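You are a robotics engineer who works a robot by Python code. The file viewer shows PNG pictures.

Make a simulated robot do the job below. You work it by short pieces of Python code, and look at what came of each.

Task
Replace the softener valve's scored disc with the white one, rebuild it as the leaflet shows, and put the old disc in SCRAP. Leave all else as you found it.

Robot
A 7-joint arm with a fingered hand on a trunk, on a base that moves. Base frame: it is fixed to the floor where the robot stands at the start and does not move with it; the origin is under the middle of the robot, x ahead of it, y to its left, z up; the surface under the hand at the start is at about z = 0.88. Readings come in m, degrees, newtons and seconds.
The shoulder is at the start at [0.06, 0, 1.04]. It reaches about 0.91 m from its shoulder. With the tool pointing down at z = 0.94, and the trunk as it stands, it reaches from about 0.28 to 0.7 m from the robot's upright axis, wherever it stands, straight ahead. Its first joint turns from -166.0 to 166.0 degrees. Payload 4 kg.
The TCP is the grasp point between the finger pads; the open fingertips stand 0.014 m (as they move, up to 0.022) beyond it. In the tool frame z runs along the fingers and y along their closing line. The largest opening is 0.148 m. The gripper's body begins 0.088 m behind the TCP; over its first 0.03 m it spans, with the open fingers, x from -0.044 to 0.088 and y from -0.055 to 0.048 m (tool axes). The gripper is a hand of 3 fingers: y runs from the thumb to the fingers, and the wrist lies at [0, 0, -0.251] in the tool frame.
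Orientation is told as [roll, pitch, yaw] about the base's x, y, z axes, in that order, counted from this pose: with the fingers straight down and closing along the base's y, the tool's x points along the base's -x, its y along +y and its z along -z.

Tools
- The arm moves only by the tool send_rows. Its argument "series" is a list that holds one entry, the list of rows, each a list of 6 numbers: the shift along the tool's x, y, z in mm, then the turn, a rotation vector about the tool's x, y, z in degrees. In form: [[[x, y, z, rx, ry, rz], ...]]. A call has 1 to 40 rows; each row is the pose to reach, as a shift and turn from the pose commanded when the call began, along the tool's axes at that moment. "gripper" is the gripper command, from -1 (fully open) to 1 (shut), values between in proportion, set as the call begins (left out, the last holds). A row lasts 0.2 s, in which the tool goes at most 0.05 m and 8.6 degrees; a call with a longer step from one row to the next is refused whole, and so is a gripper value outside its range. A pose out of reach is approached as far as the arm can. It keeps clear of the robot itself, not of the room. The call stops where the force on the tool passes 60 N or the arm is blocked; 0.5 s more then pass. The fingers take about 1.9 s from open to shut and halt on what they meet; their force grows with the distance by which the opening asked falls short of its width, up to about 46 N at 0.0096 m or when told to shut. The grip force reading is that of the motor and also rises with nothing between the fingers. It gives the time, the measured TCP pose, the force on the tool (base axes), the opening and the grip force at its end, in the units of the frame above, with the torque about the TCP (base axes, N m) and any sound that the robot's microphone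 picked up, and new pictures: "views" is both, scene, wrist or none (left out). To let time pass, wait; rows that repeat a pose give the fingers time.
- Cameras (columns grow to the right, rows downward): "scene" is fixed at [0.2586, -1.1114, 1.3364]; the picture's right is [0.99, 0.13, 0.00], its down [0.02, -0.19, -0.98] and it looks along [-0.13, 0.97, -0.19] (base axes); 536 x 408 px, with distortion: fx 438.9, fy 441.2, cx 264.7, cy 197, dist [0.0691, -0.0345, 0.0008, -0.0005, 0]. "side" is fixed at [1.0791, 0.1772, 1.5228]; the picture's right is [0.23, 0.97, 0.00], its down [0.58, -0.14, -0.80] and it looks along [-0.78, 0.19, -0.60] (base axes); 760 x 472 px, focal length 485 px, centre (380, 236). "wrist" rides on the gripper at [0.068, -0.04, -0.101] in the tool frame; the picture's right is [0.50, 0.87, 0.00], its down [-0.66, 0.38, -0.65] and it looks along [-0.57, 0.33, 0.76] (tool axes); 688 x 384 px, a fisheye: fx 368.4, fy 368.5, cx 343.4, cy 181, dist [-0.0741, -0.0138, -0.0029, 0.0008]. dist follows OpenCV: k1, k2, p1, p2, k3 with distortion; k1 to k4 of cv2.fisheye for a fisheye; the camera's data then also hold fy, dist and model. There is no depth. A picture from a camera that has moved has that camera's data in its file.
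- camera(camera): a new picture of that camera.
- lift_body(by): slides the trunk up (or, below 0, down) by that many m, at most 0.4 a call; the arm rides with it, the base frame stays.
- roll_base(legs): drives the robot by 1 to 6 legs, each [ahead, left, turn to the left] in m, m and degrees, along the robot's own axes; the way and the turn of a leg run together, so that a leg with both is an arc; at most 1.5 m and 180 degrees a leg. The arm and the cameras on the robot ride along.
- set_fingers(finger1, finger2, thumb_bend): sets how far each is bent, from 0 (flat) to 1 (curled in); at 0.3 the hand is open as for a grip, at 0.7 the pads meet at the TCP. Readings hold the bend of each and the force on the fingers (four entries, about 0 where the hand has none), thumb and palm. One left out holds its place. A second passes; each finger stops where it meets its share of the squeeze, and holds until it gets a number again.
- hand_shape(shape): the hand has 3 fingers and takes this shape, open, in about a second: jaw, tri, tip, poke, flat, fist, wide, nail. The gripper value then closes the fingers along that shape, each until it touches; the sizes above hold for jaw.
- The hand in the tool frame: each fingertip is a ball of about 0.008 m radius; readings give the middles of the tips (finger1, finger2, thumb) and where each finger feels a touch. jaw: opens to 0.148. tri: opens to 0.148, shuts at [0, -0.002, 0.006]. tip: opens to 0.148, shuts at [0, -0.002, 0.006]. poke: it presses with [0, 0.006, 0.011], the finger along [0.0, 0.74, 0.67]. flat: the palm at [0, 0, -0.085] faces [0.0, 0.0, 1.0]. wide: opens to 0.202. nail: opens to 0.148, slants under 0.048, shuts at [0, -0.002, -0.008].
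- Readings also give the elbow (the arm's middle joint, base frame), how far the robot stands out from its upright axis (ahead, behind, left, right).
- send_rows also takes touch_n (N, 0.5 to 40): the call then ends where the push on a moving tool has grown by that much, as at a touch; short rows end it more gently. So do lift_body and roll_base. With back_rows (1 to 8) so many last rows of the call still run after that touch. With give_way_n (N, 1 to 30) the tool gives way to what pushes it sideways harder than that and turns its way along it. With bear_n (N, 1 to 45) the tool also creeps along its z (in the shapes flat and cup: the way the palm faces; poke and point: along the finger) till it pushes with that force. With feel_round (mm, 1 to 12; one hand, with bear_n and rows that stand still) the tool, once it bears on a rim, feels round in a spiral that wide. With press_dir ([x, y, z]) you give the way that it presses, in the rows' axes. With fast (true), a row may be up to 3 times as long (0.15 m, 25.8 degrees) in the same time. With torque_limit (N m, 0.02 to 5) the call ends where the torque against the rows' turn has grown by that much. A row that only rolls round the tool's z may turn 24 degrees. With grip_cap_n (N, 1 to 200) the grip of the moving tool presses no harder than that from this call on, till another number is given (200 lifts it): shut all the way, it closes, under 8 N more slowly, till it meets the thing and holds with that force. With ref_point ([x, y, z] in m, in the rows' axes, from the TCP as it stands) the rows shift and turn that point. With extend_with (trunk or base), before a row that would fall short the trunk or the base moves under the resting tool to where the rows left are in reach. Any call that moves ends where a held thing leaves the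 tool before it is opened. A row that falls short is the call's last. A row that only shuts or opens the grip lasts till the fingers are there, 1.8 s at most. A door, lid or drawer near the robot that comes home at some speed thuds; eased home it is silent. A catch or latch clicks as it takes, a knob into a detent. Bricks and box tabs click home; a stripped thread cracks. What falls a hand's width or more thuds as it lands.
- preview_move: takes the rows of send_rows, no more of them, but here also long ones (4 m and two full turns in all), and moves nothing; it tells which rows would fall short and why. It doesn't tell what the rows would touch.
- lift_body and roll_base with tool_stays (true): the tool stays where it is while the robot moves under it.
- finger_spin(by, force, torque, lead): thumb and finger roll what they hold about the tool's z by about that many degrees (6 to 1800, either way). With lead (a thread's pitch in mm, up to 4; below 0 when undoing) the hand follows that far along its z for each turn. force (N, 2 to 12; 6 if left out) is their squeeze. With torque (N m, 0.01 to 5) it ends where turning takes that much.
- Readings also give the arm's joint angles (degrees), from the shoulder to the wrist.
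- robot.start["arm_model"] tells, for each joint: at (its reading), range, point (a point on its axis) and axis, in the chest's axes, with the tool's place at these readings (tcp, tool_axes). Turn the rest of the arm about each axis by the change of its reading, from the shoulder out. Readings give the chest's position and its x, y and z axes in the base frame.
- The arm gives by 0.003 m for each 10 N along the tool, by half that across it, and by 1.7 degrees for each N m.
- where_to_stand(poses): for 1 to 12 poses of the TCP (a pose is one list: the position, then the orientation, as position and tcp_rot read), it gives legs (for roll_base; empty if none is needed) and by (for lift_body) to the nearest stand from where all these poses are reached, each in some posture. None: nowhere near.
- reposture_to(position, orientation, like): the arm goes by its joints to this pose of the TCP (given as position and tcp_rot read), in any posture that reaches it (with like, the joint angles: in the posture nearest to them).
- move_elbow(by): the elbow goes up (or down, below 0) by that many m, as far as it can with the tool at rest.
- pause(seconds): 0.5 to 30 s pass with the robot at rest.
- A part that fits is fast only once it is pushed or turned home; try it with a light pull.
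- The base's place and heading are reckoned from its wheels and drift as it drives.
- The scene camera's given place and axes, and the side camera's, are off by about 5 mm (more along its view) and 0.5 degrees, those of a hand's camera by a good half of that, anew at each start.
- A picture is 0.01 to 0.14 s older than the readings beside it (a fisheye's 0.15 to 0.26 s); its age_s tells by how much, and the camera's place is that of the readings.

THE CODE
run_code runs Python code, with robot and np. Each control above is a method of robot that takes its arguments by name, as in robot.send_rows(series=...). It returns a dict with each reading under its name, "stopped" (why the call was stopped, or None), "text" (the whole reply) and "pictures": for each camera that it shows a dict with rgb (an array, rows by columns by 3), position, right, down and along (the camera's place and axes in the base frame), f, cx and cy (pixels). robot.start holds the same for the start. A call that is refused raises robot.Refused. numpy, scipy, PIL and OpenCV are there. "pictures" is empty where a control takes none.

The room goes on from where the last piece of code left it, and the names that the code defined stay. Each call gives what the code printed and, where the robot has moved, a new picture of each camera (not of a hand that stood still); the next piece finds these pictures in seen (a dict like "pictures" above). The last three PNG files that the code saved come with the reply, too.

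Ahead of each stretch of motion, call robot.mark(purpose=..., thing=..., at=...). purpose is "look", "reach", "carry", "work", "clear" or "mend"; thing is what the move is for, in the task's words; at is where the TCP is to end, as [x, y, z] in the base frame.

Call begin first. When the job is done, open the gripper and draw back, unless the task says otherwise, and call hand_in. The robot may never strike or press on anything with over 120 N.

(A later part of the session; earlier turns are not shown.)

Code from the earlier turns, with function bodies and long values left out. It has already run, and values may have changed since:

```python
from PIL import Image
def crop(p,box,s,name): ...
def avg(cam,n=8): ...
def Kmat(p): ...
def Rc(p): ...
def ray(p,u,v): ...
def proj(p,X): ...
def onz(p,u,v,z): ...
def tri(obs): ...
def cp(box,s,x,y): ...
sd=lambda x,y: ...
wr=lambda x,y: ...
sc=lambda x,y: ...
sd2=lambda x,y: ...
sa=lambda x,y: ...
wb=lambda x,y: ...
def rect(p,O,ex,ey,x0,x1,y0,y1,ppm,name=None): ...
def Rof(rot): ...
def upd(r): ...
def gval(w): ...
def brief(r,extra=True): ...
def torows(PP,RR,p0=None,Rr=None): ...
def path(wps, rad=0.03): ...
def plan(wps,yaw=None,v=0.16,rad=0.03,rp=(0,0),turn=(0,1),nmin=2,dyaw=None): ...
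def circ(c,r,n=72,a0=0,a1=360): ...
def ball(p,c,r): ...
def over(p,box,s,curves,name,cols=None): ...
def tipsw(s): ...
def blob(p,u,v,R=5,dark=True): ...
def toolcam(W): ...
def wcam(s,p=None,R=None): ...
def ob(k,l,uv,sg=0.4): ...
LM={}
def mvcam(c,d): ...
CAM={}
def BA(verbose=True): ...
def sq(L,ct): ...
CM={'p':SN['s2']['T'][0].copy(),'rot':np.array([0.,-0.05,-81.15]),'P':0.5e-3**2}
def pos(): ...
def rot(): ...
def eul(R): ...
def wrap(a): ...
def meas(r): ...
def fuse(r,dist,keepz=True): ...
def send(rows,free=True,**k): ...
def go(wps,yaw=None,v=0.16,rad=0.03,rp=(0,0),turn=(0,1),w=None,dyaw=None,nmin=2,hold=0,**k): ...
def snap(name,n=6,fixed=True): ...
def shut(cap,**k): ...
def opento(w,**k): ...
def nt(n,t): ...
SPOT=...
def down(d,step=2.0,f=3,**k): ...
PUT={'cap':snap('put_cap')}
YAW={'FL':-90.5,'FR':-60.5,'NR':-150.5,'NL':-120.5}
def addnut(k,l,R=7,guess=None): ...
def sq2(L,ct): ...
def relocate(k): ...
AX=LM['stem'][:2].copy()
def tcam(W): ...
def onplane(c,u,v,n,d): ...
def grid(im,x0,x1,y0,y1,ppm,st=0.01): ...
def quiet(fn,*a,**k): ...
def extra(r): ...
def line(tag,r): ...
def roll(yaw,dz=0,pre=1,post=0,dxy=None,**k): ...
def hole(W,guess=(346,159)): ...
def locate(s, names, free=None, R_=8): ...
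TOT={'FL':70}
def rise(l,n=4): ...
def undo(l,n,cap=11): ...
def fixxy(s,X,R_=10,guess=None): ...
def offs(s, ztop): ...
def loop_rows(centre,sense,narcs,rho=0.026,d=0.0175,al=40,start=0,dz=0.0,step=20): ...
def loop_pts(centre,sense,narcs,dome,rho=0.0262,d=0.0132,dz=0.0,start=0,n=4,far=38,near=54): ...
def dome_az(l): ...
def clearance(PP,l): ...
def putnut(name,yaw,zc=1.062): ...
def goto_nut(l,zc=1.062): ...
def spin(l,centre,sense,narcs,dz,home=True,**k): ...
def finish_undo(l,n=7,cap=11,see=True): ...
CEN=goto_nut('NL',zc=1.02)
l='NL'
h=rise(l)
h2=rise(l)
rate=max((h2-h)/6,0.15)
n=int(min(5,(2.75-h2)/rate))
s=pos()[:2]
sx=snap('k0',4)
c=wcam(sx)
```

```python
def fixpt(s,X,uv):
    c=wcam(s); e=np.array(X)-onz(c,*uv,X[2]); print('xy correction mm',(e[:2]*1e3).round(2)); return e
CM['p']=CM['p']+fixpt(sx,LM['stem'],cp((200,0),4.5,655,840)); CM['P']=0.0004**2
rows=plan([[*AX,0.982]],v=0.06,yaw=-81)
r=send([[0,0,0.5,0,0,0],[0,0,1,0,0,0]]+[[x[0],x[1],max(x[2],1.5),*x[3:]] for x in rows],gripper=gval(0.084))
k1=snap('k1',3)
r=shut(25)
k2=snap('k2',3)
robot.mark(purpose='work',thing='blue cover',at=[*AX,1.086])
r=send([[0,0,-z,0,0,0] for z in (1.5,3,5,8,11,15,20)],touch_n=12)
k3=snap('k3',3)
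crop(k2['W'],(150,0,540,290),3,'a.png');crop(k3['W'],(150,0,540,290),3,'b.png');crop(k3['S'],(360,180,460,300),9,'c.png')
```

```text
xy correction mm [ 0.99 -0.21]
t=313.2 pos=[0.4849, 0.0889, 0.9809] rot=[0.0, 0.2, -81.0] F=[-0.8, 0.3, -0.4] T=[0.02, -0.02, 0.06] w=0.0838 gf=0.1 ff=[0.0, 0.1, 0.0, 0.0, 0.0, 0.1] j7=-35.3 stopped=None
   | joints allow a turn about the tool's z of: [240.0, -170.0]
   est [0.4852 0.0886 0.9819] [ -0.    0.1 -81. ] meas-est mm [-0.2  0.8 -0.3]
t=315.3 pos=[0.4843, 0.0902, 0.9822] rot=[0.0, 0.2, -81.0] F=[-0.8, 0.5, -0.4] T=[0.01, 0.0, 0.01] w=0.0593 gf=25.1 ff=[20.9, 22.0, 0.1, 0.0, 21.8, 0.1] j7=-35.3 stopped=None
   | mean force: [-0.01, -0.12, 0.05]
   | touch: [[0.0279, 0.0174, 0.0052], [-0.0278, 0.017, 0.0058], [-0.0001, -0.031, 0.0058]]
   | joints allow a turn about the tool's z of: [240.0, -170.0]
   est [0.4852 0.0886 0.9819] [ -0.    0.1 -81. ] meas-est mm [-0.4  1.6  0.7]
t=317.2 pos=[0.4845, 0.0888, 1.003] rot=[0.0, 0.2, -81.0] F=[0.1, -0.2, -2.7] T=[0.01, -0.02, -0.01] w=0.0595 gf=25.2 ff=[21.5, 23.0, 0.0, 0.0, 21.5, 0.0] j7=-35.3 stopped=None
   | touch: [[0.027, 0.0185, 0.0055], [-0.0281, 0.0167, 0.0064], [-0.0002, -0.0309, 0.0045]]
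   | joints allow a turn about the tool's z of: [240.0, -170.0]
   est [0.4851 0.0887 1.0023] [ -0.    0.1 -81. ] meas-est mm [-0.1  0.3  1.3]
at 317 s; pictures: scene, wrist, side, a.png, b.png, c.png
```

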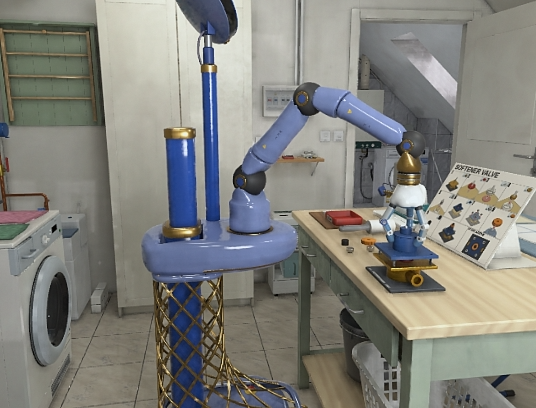

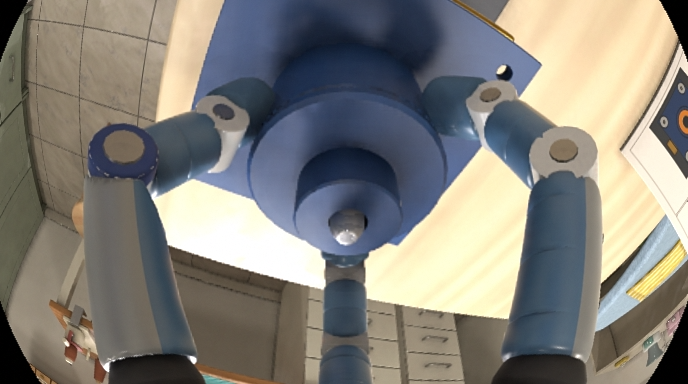

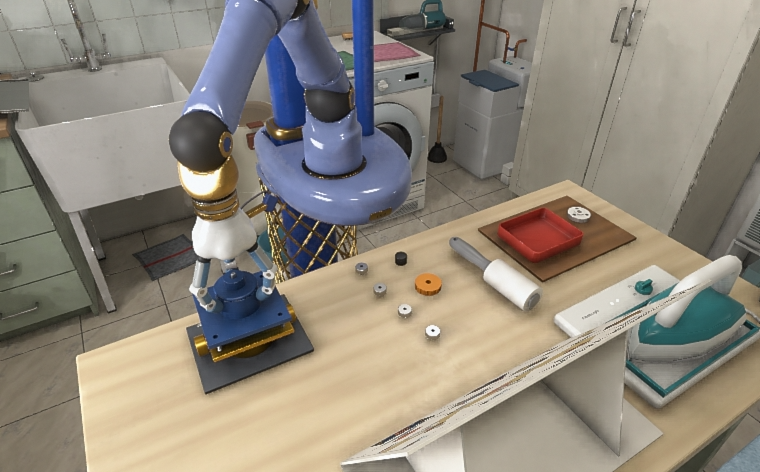

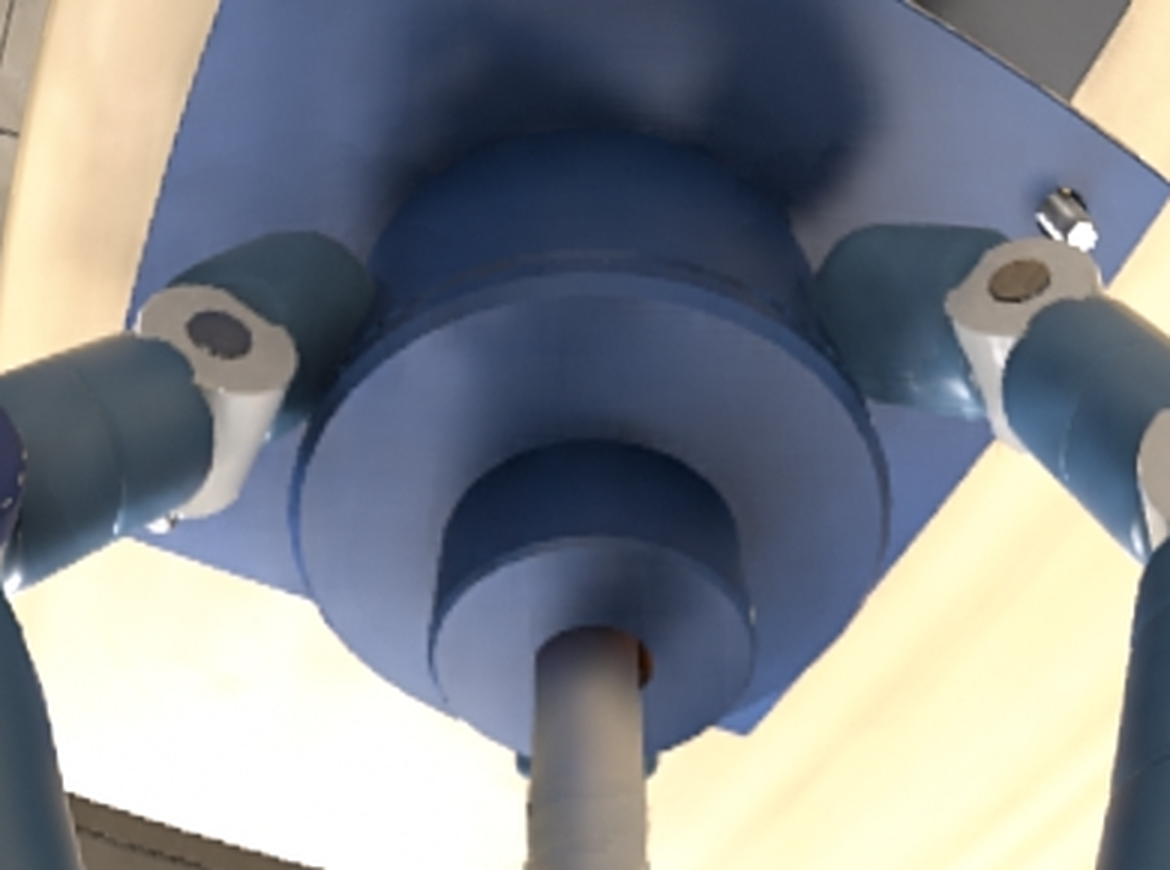

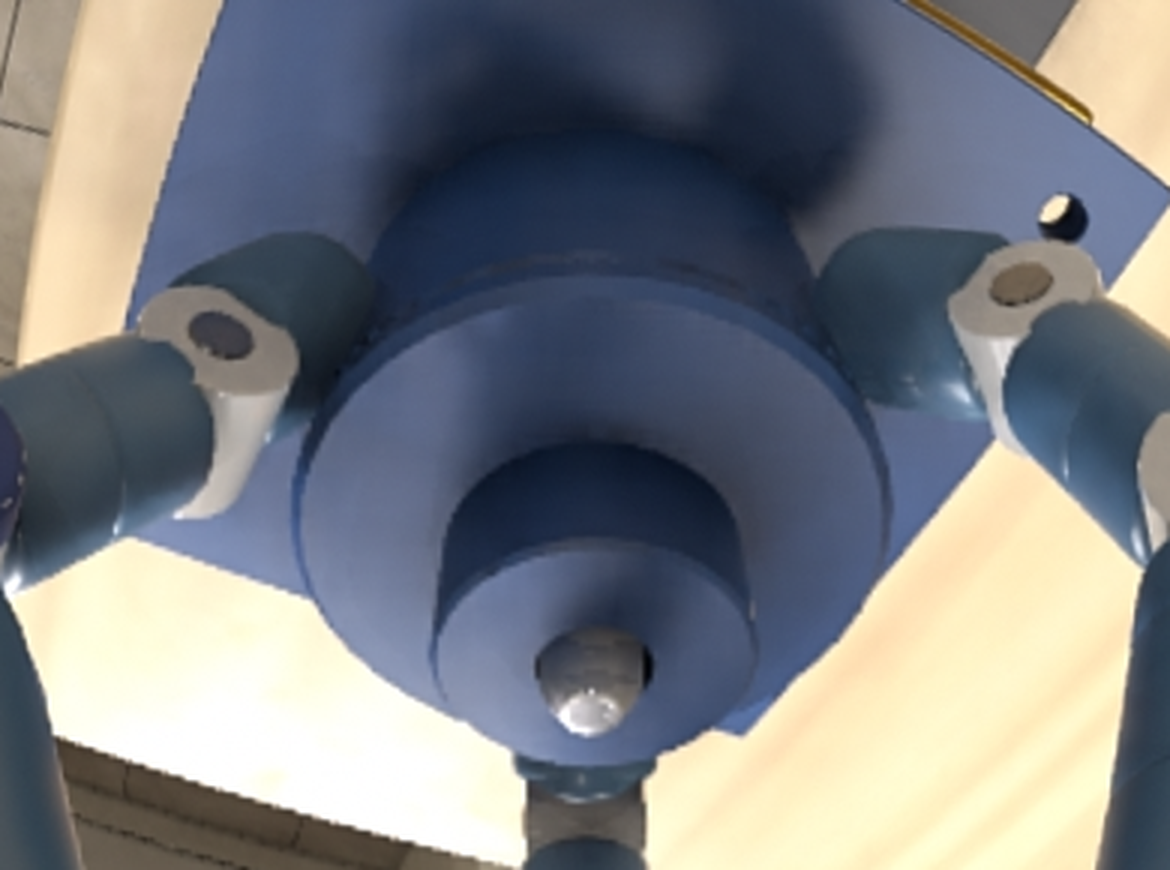

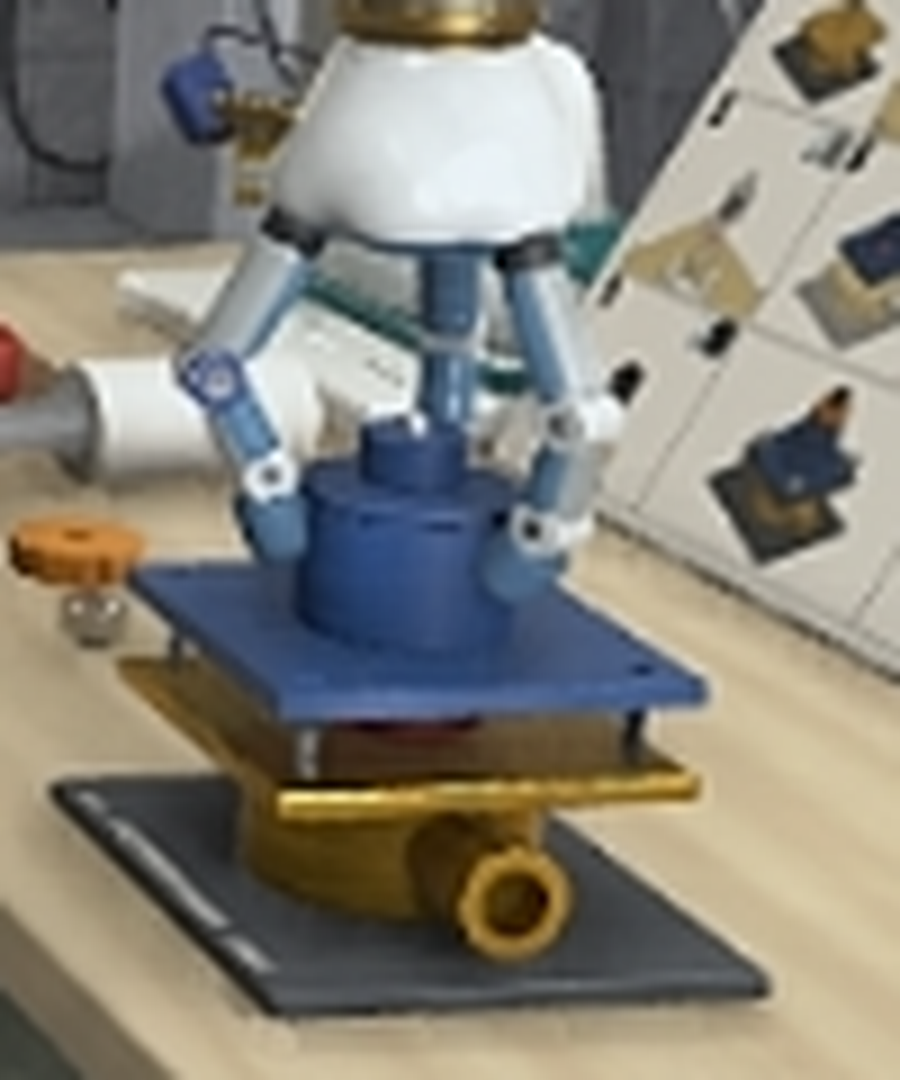

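```python
r=go([[*pos()[:2],1.088]],v=0.08,hold=1)
k4=snap('k4',3)
crop(k4['D'],(170,200,320,380),6,'a.png');crop(k4['S'],(360,180,460,300),9,'c.png')
```

```text
t=319.9 pos=[0.4841, 0.0897, 1.0866] rot=[0.1, -0.3, -81.0] F=[0.8, 0.3, -1.8] T=[0.01, 0.0, -0.01] w=0.0593 gf=25.3 ff=[23.4, 24.3, 0.0, 0.1, 20.8, 0.0] j7=-35.1 stopped=None
   | touch: [[0.0267, 0.0183, 0.0046], [-0.0282, 0.0175, 0.0059], [-0.0005, -0.0294, 0.0047]]
   | joints allow a turn about the tool's z of: [240.0, -150.0]
   est [0.485  0.089  1.0877] [  0.   -0.1 -81. ] meas-est mm [-0.3  0.7 -0.6]
at 320 s; pictures: scene, wrist, side, a.png, c.png
```

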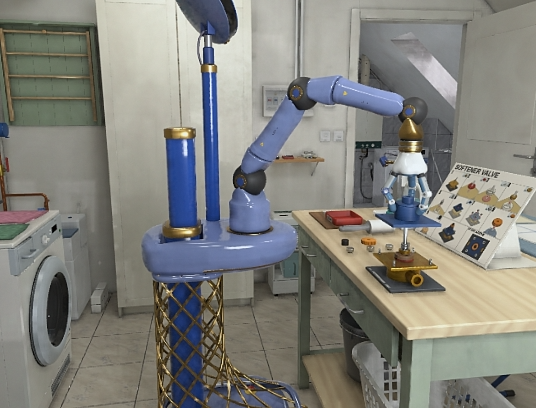

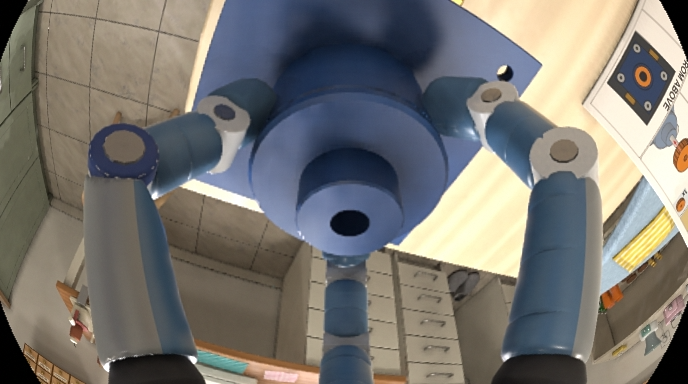

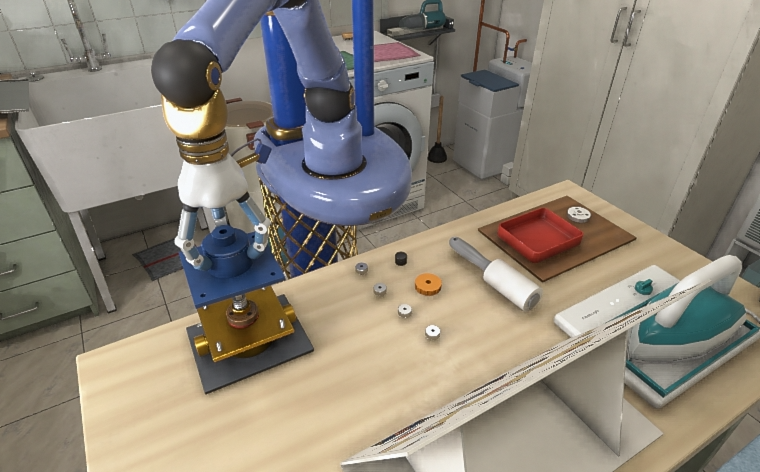

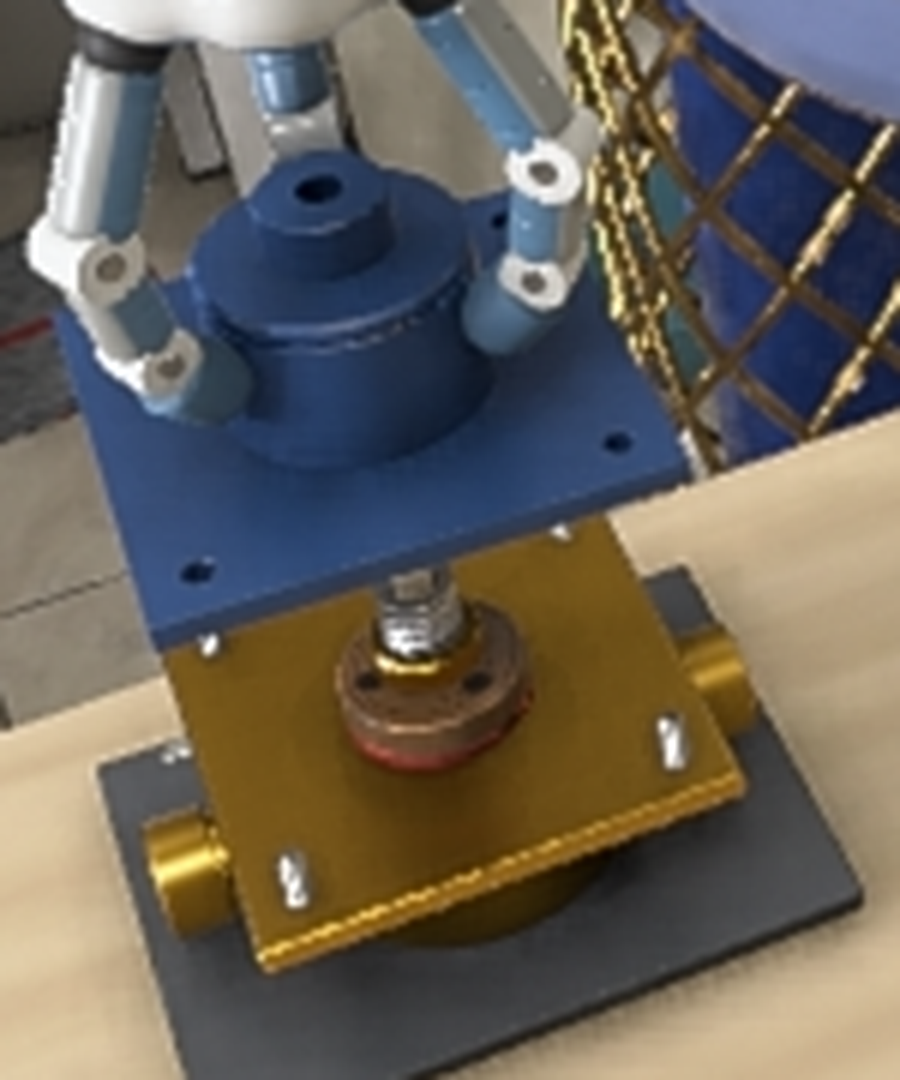

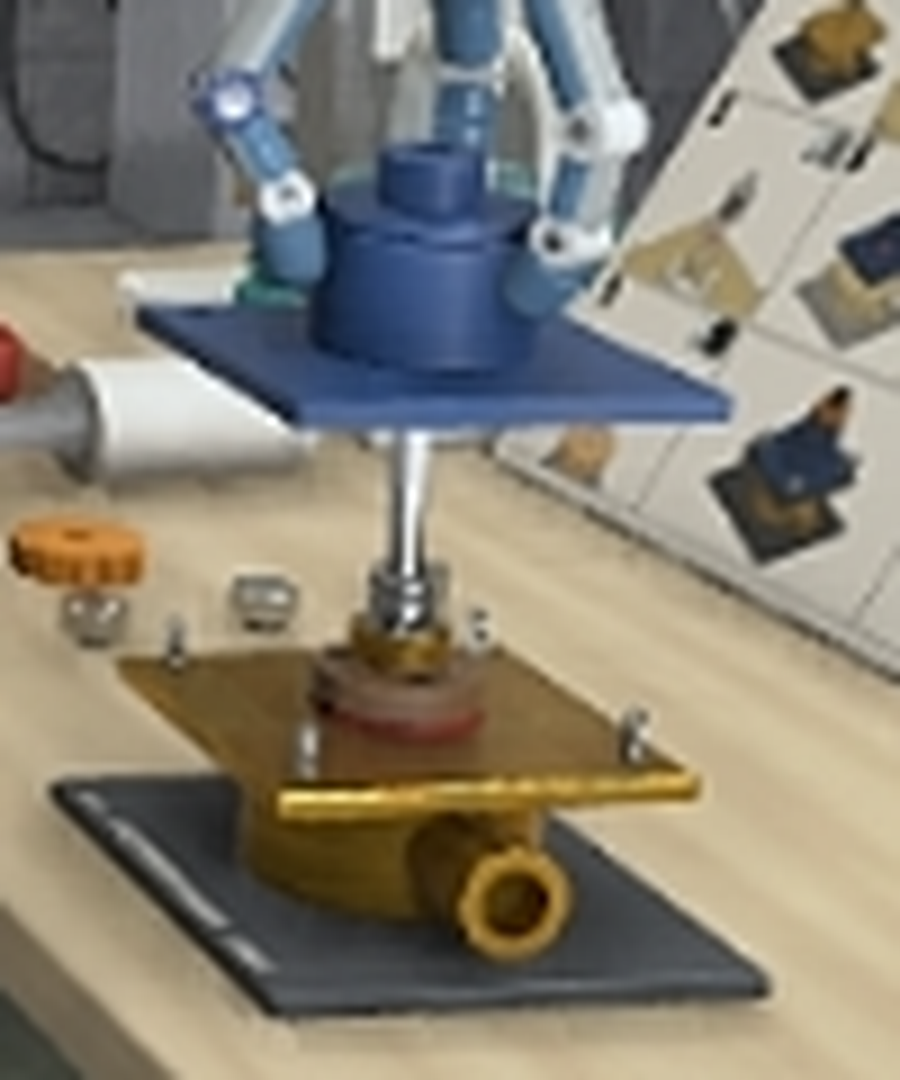

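```python
s=SPOT['cover']; q=pos()[:2]
robot.mark(purpose='carry',thing='blue cover',at=[*s,0.921])
r=go([[*(q*0.4+s*0.6),1.088],[*s,1.0],[*s,0.929]],v=0.16,rad=[0.05,0.035])
r=down(0.014,step=1.5,f=3)
k5=snap('k5',3)
crop(k5['D'],(170,250,440,420),4.5,'a.png');crop(k5['S'],(375,215,440,280),16,'c.png')
```

```text
t=323.1 pos=[0.6093, 0.2847, 0.9258] rot=[0.1, -0.3, -81.1] F=[-0.8, 0.7, -3.3] T=[-0.01, -0.01, 0.01] w=0.0591 gf=25.1 ff=[25.4, 25.3, 0.1, 0.0, 20.3, 0.0] j7=-11.1 stopped=None
   | touch: [[0.0265, 0.0183, 0.0051], [-0.0286, 0.018, 0.0062], [-0.0005, -0.0298, 0.0043]]
   | joints allow a turn about the tool's z of: [210.0, -180.0]
   est [0.6096 0.2844 0.9277] [  0.   -0.1 -81. ] meas-est mm [ 0.1  0.2 -0.8]
t=325.2 pos=[0.6105, 0.2838, 0.9198] rot=[0.2, -0.2, -81.1] F=[0.8, -0.1, -1.1] T=[0.08, -0.05, -0.01] w=0.059 gf=25.2 ff=[25.4, 25.3, 0.0, 0.1, 20.4, 0.0] j7=-11.2 stopped=stopped in row 8: the force on the tool changed by as much as was asked; the commanded pose now lies on the row's line, as far along as the tool got
   | touch: [[0.0274, 0.018, 0.0048], [-0.028, 0.0181, 0.0061], [0.0, -0.0301, 0.0052]]
   | joints allow a turn about the tool's z of: [210.0, -180.0]
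   | stopped in row 8: the force on the tool changed by as much as was asked; the commanded pose now lies on the row's line, as far along as the tool got
   est [0.6096 0.2844 0.9202] [  0.   -0.1 -81. ] meas-est mm [ 1.1 -0.4  0. ]
at 325 s; pictures: scene, wrist, side, a.png, c.png
```

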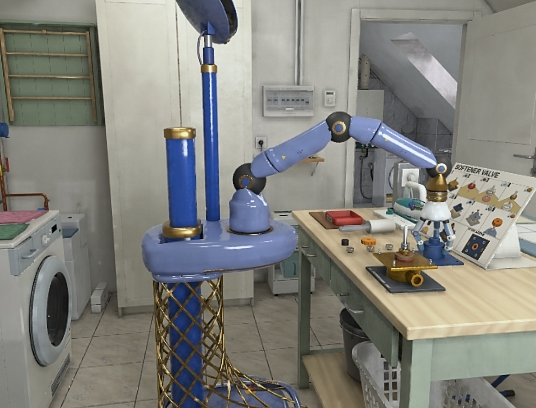

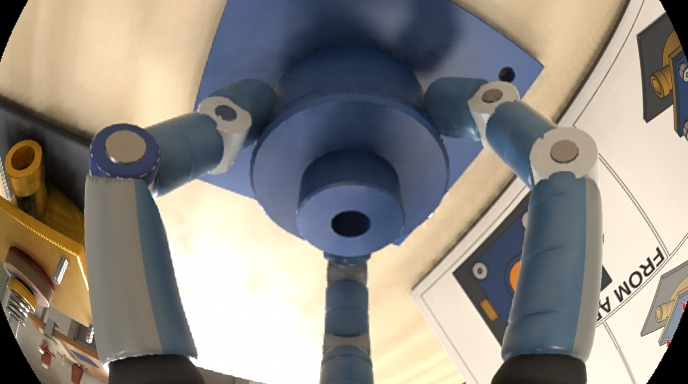

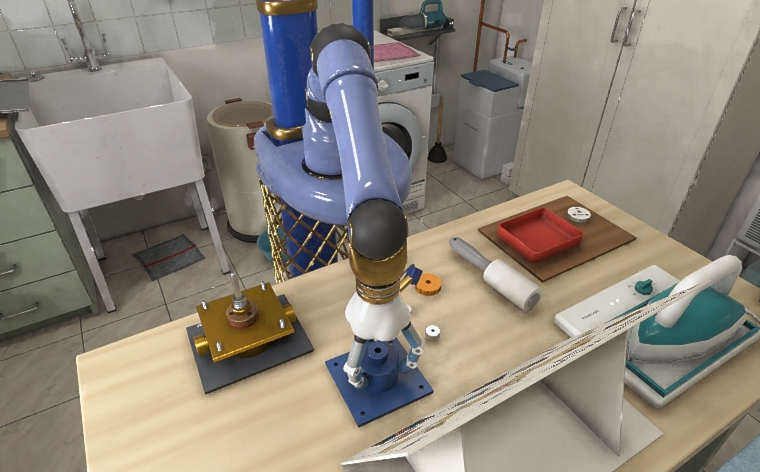

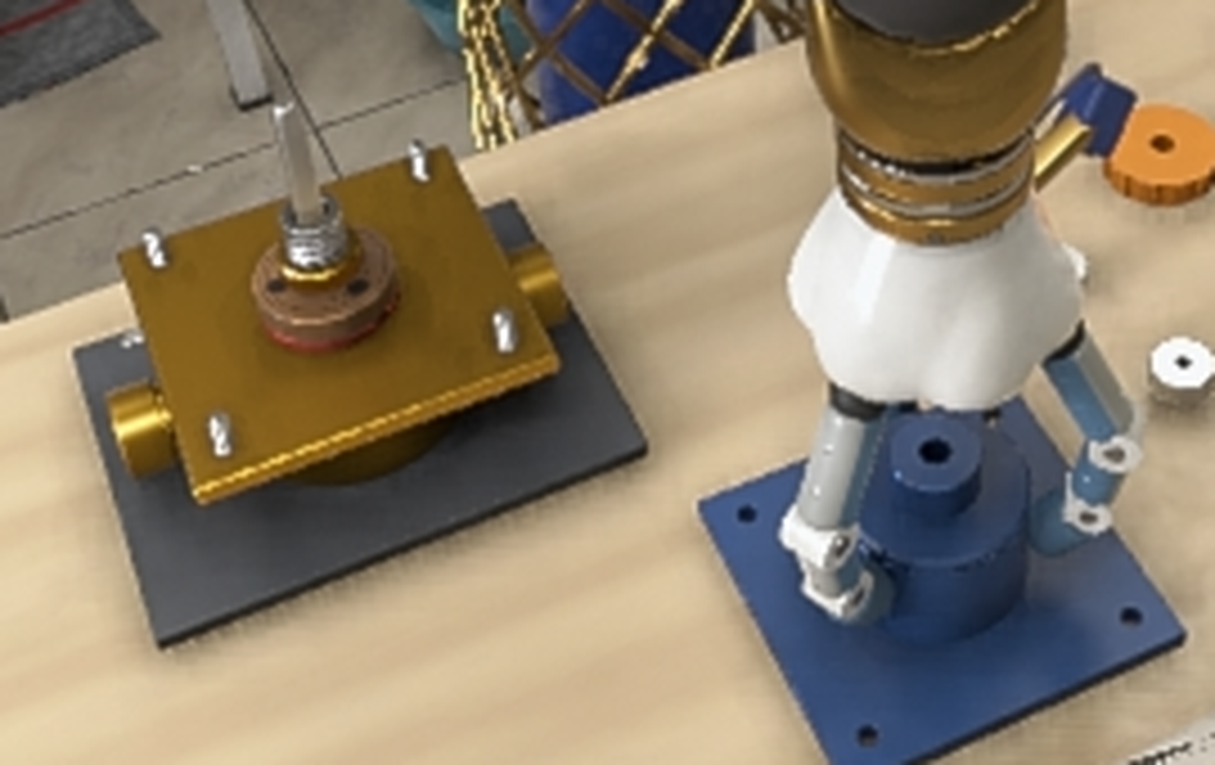

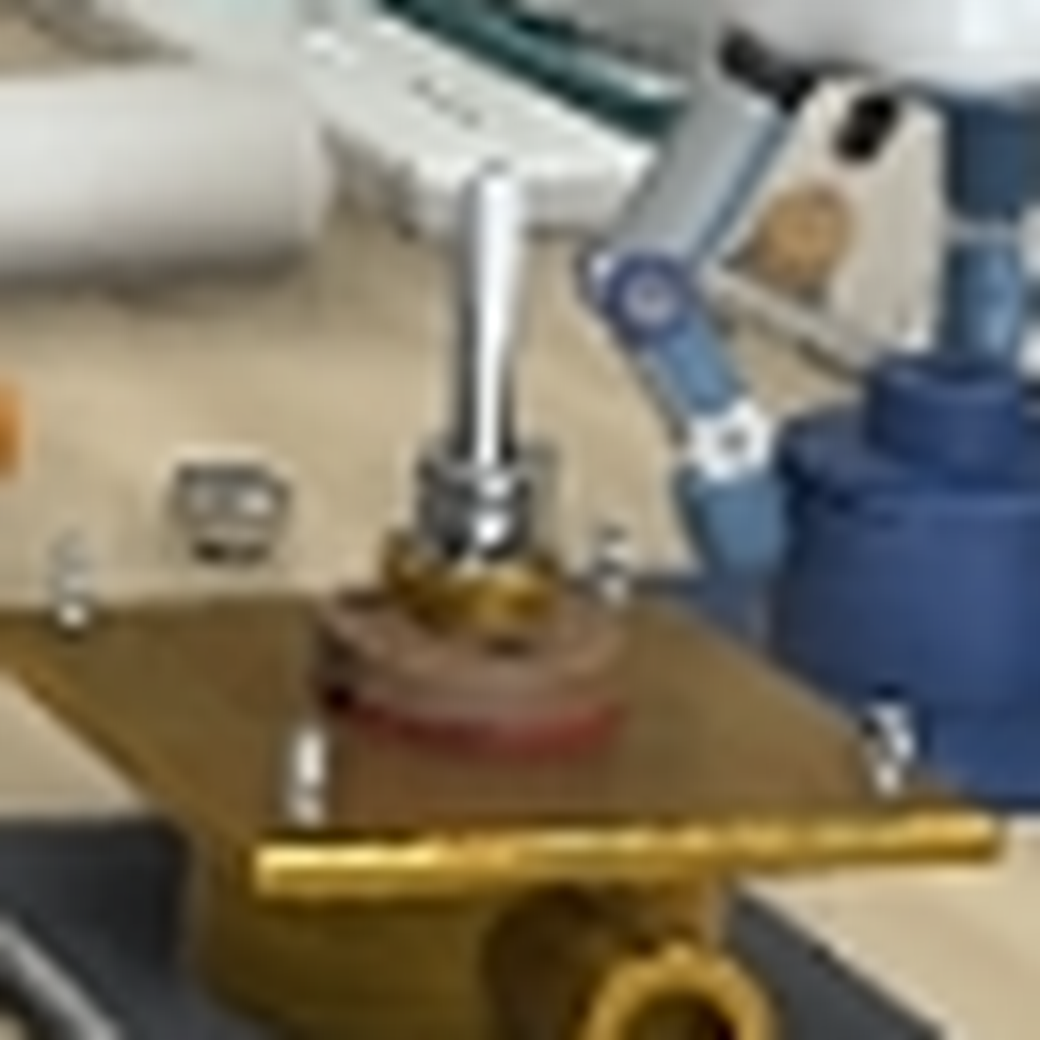

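```python
robot.mark(purpose='clear',thing='blue cover',at=pos().round(4).tolist())
r=opento(0.08)
PUT['cover']=snap('put_cover')
s=pos()[:2]
robot.mark(purpose='reach',thing='spring',at=[*AX,0.981])
r=go([[*s,1.03],[*(AX*0.5+s*0.5),1.068],[*AX,1.068],[*AX,1.005]],yaw=-81,v=0.2,rad=[0.04,0.05,0.02],hold=2)
sx=snap('p0',8); c=wcam(sx)
crop(sx['W'],(260,30,430,250),6,'a.png')
cur=[[LM['stem']],circ([*AX,0.941],0.025),circ([*AX,0.947],0.025),circ([*AX,0.957],0.025),circ([*AX,0.957],0.0145),circ([*AX,0.964],0.0145),circ([*AX,0.984],0.0105)]
over(c,(260,30,430,250),6,cur,'b.png');
Dc=dict(CAM['D']);Dc['rgb']=k5['D']['rgb']; Sc=dict(CAM['S']);Sc['rgb']=k5['S']['rgb']
Image.fromarray(np.hstack([over(Dc,(215,285,265,335),14,cur,None),over(Sc,(380,225,430,275),14,cur,None)])).save('c.png')
```

```text
t=326.5 pos=[0.6081, 0.2845, 0.9209] rot=[0.1, -0.3, -81.1] F=[0.1, 0.2, -0.3] T=[0.01, 0.02, -0.01] w=0.0793 gf=0.0 ff=[0.1, 0.0, 0.1, 0.0, 0.0, 0.0] j7=-11.1 stopped=None
   | mean force: [0.09, 0.04, 0.22]
   | joints allow a turn about the tool's z of: [210.0, -180.0]
   est [0.6096 0.2844 0.9202] [  0.   -0.1 -81. ] meas-est mm [-1.2  0.2  0.6]
t=329.8 pos=[0.4839, 0.0866, 1.0051] rot=[-0.3, 0.2, -81.1] F=[0.4, -0.1, -0.2] T=[-0.01, -0.02, 0.01] w=0.0799 gf=0.1 ff=[0.1, 0.0, 0.1, 0.0, 0.0, 0.1] j7=-35.7 stopped=None
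   | mean force: [0.41, 0.21, 0.05]
   | joints allow a turn about the tool's z of: [240.0, -170.0]
   est [0.4846 0.0876 1.0055] [ -0.1   0.1 -81. ] meas-est mm [-0.4 -0.4  0.3]
at 330 s; pictures: scene, wrist, side, a.png, b.png, c.png
```

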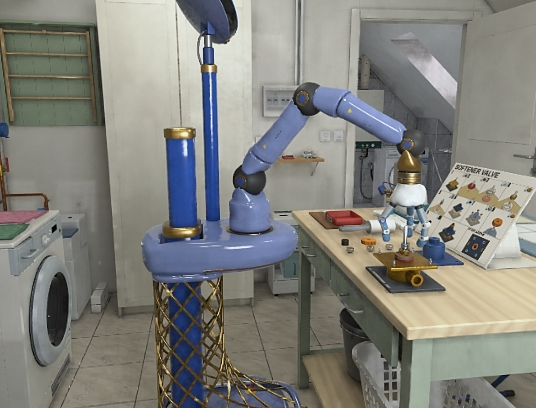

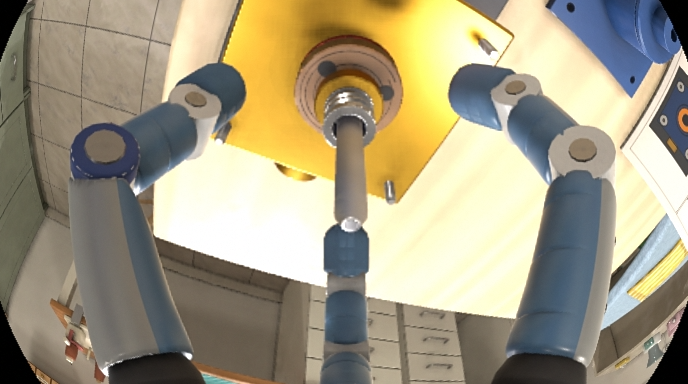

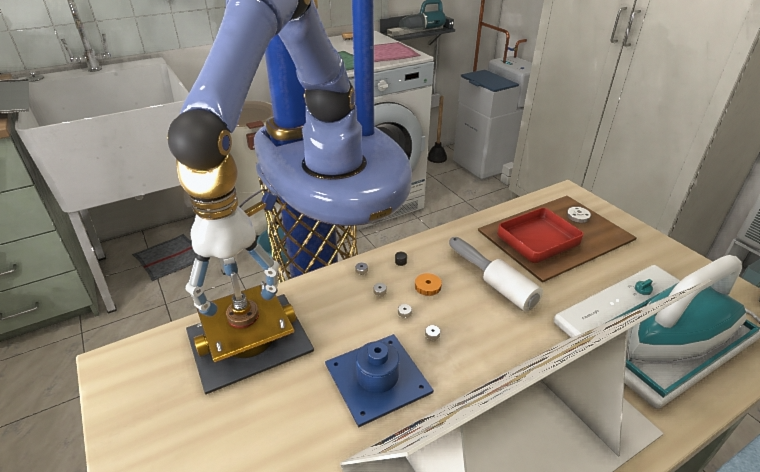

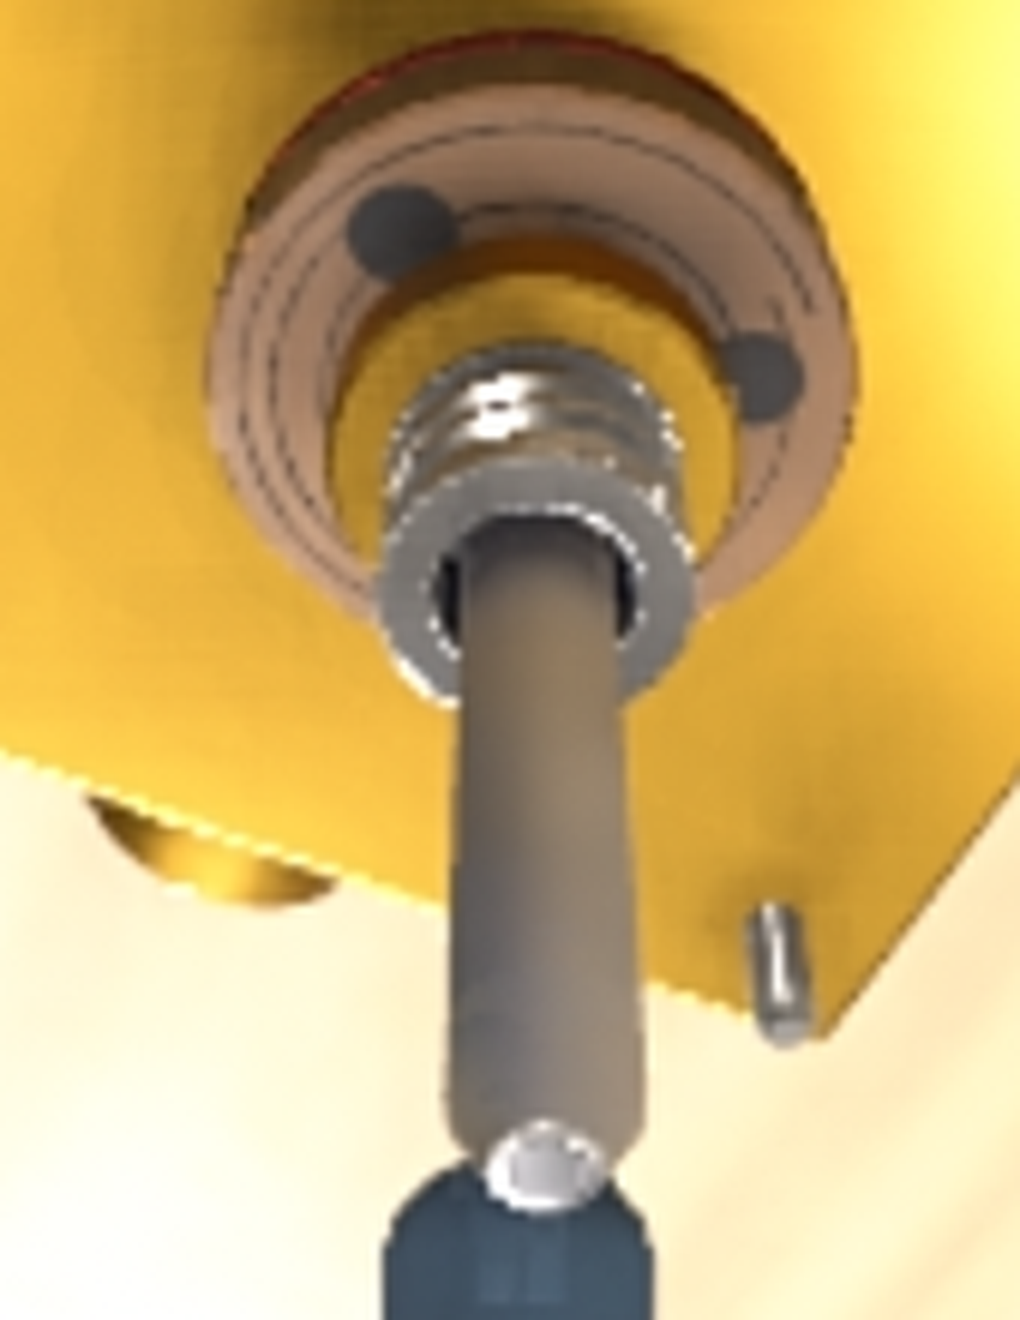

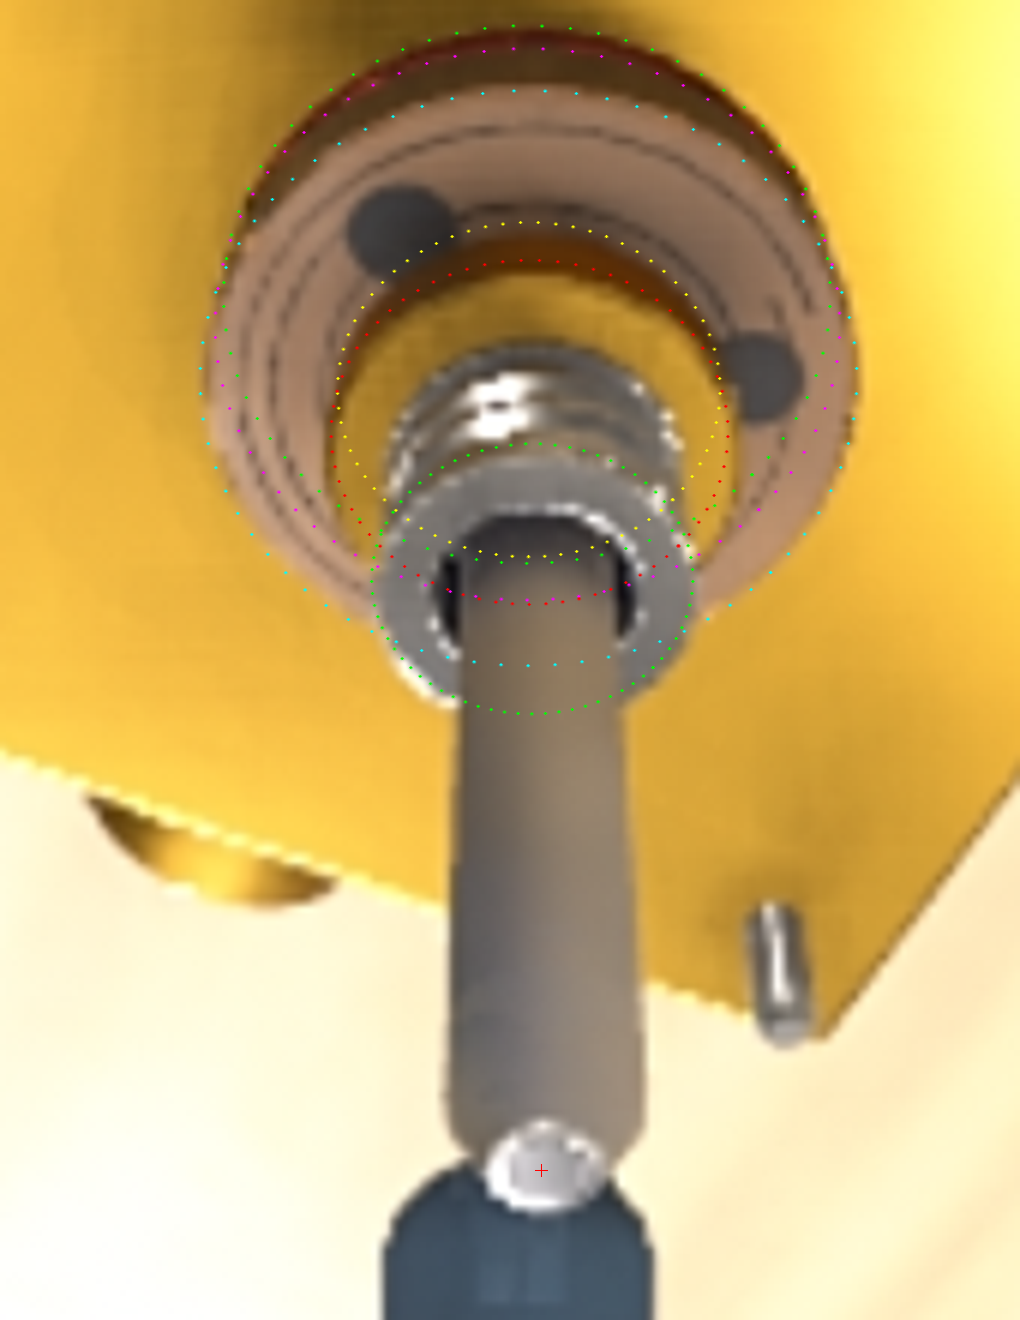

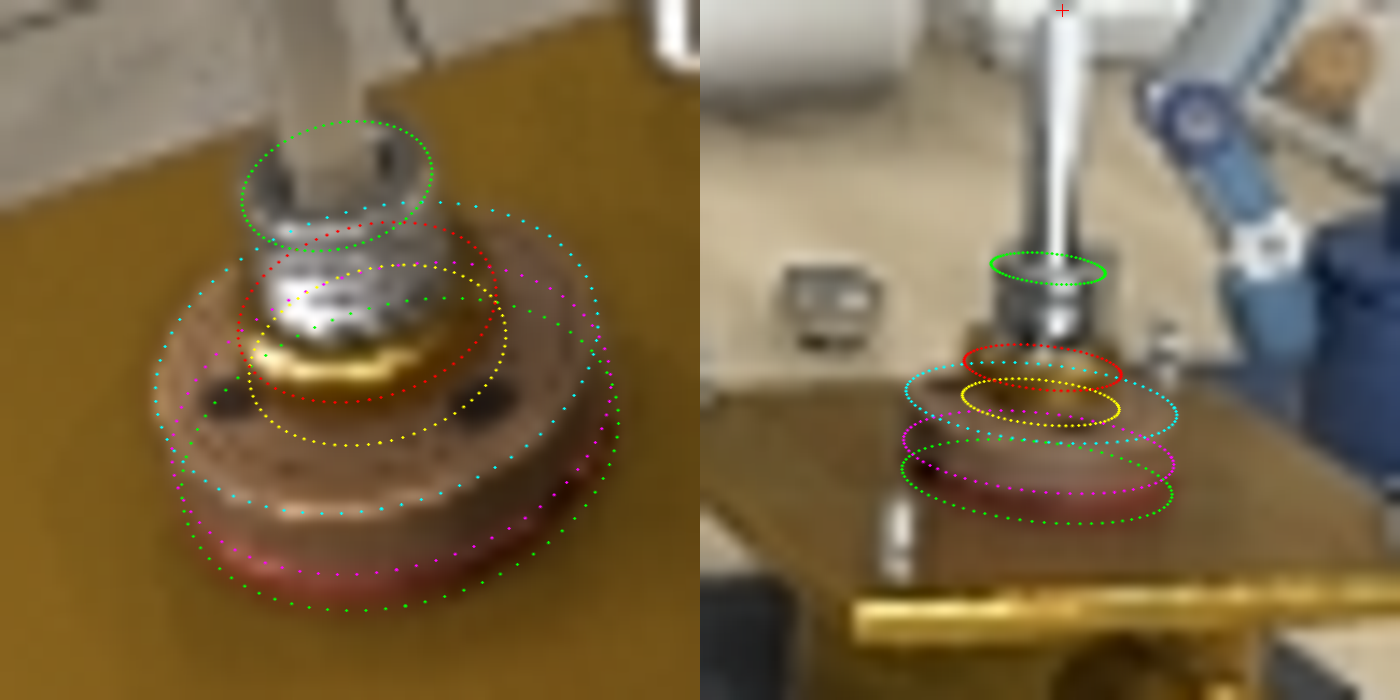

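```python
CM['p']=CM['p']+fixpt(sx,LM['stem'],cp((260,30),6,545,1168)); CM['P']=0.0004**2
r=go([[*AX,0.9838]],v=0.035,w=0.036,hold=1)
p1=snap('p1',3)
r=shut(8)
p2=snap('p2',3)
robot.mark(purpose='work',thing='spring',at=[*AX,1.062])
r=go([[*AX,1.062]],v=0.06,hold=1,touch_n=5)
p3=snap('p3',3)
crop(p2['W'],(230,30,460,260),4,'a.png');crop(p3['W'],(230,30,460,260),4,'b.png');crop(p3['S'],(370,190,450,280),11,'c.png')
```

```text
xy correction mm [-0.01 -0.22]
t=331.5 pos=[0.4844, 0.0896, 0.9835] rot=[-0.2, 0.2, -81.1] F=[-0.5, 0.5, -0.2] T=[0.06, 0.02, -0.02] w=0.0366 gf=0.1 ff=[0.0, 0.1, 0.1, 0.1, 0.1, 0.1] j7=-35.5 stopped=None
   | joints allow a turn about the tool's z of: [240.0, -170.0]
   est [0.4852 0.0886 0.9839] [ -0.1   0.1 -81.1] meas-est mm [-0.1  1.   0.2]
t=332.8 pos=[0.4844, 0.0895, 0.9836] rot=[-0.2, 0.2, -81.1] F=[-0.1, -0.4, 0.0] T=[0.01, -0.01, 0.04] w=0.0167 gf=7.9 ff=[6.4, 7.5, 0.0, 0.0, 6.2, 0.0] j7=-35.5 stopped=None
   | mean force: [-0.18, -0.13, 0.18]
   | touch: [[0.0078, 0.0064, 0.0065], [-0.0086, 0.0051, 0.0067], [-0.002, -0.0099, 0.0052]]
   | joints allow a turn about the tool's z of: [240.0, -170.0]
   est [0.4852 0.0886 0.9839] [ -0.1   0.1 -81.1] meas-est mm [-0.1  0.9  0.2]
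t=336.4 pos=[0.4845, 0.0886, 1.0616] rot=[-0.2, 0.2, -81.1] F=[-0.4, 0.8, 0.1] T=[-0.02, 0.0, 0.0] w=0.0164 gf=8.1 ff=[6.1, 7.9, 0.0, 0.0, 6.9, 0.0] j7=-35.5 stopped=None
   | touch: [[0.0079, 0.0061, 0.0062], [-0.009, 0.0048, 0.0064], [-0.0021, -0.0099, 0.0055]]
   | joints allow a turn about the tool's z of: [240.0, -170.0]
   est [0.4853 0.0884 1.062 ] [ -0.1   0.1 -81.1] meas-est mm [ 0.1  0.1 -0.1]
at 336 s; pictures: scene, wrist, side, a.png, b.png, c.png
```

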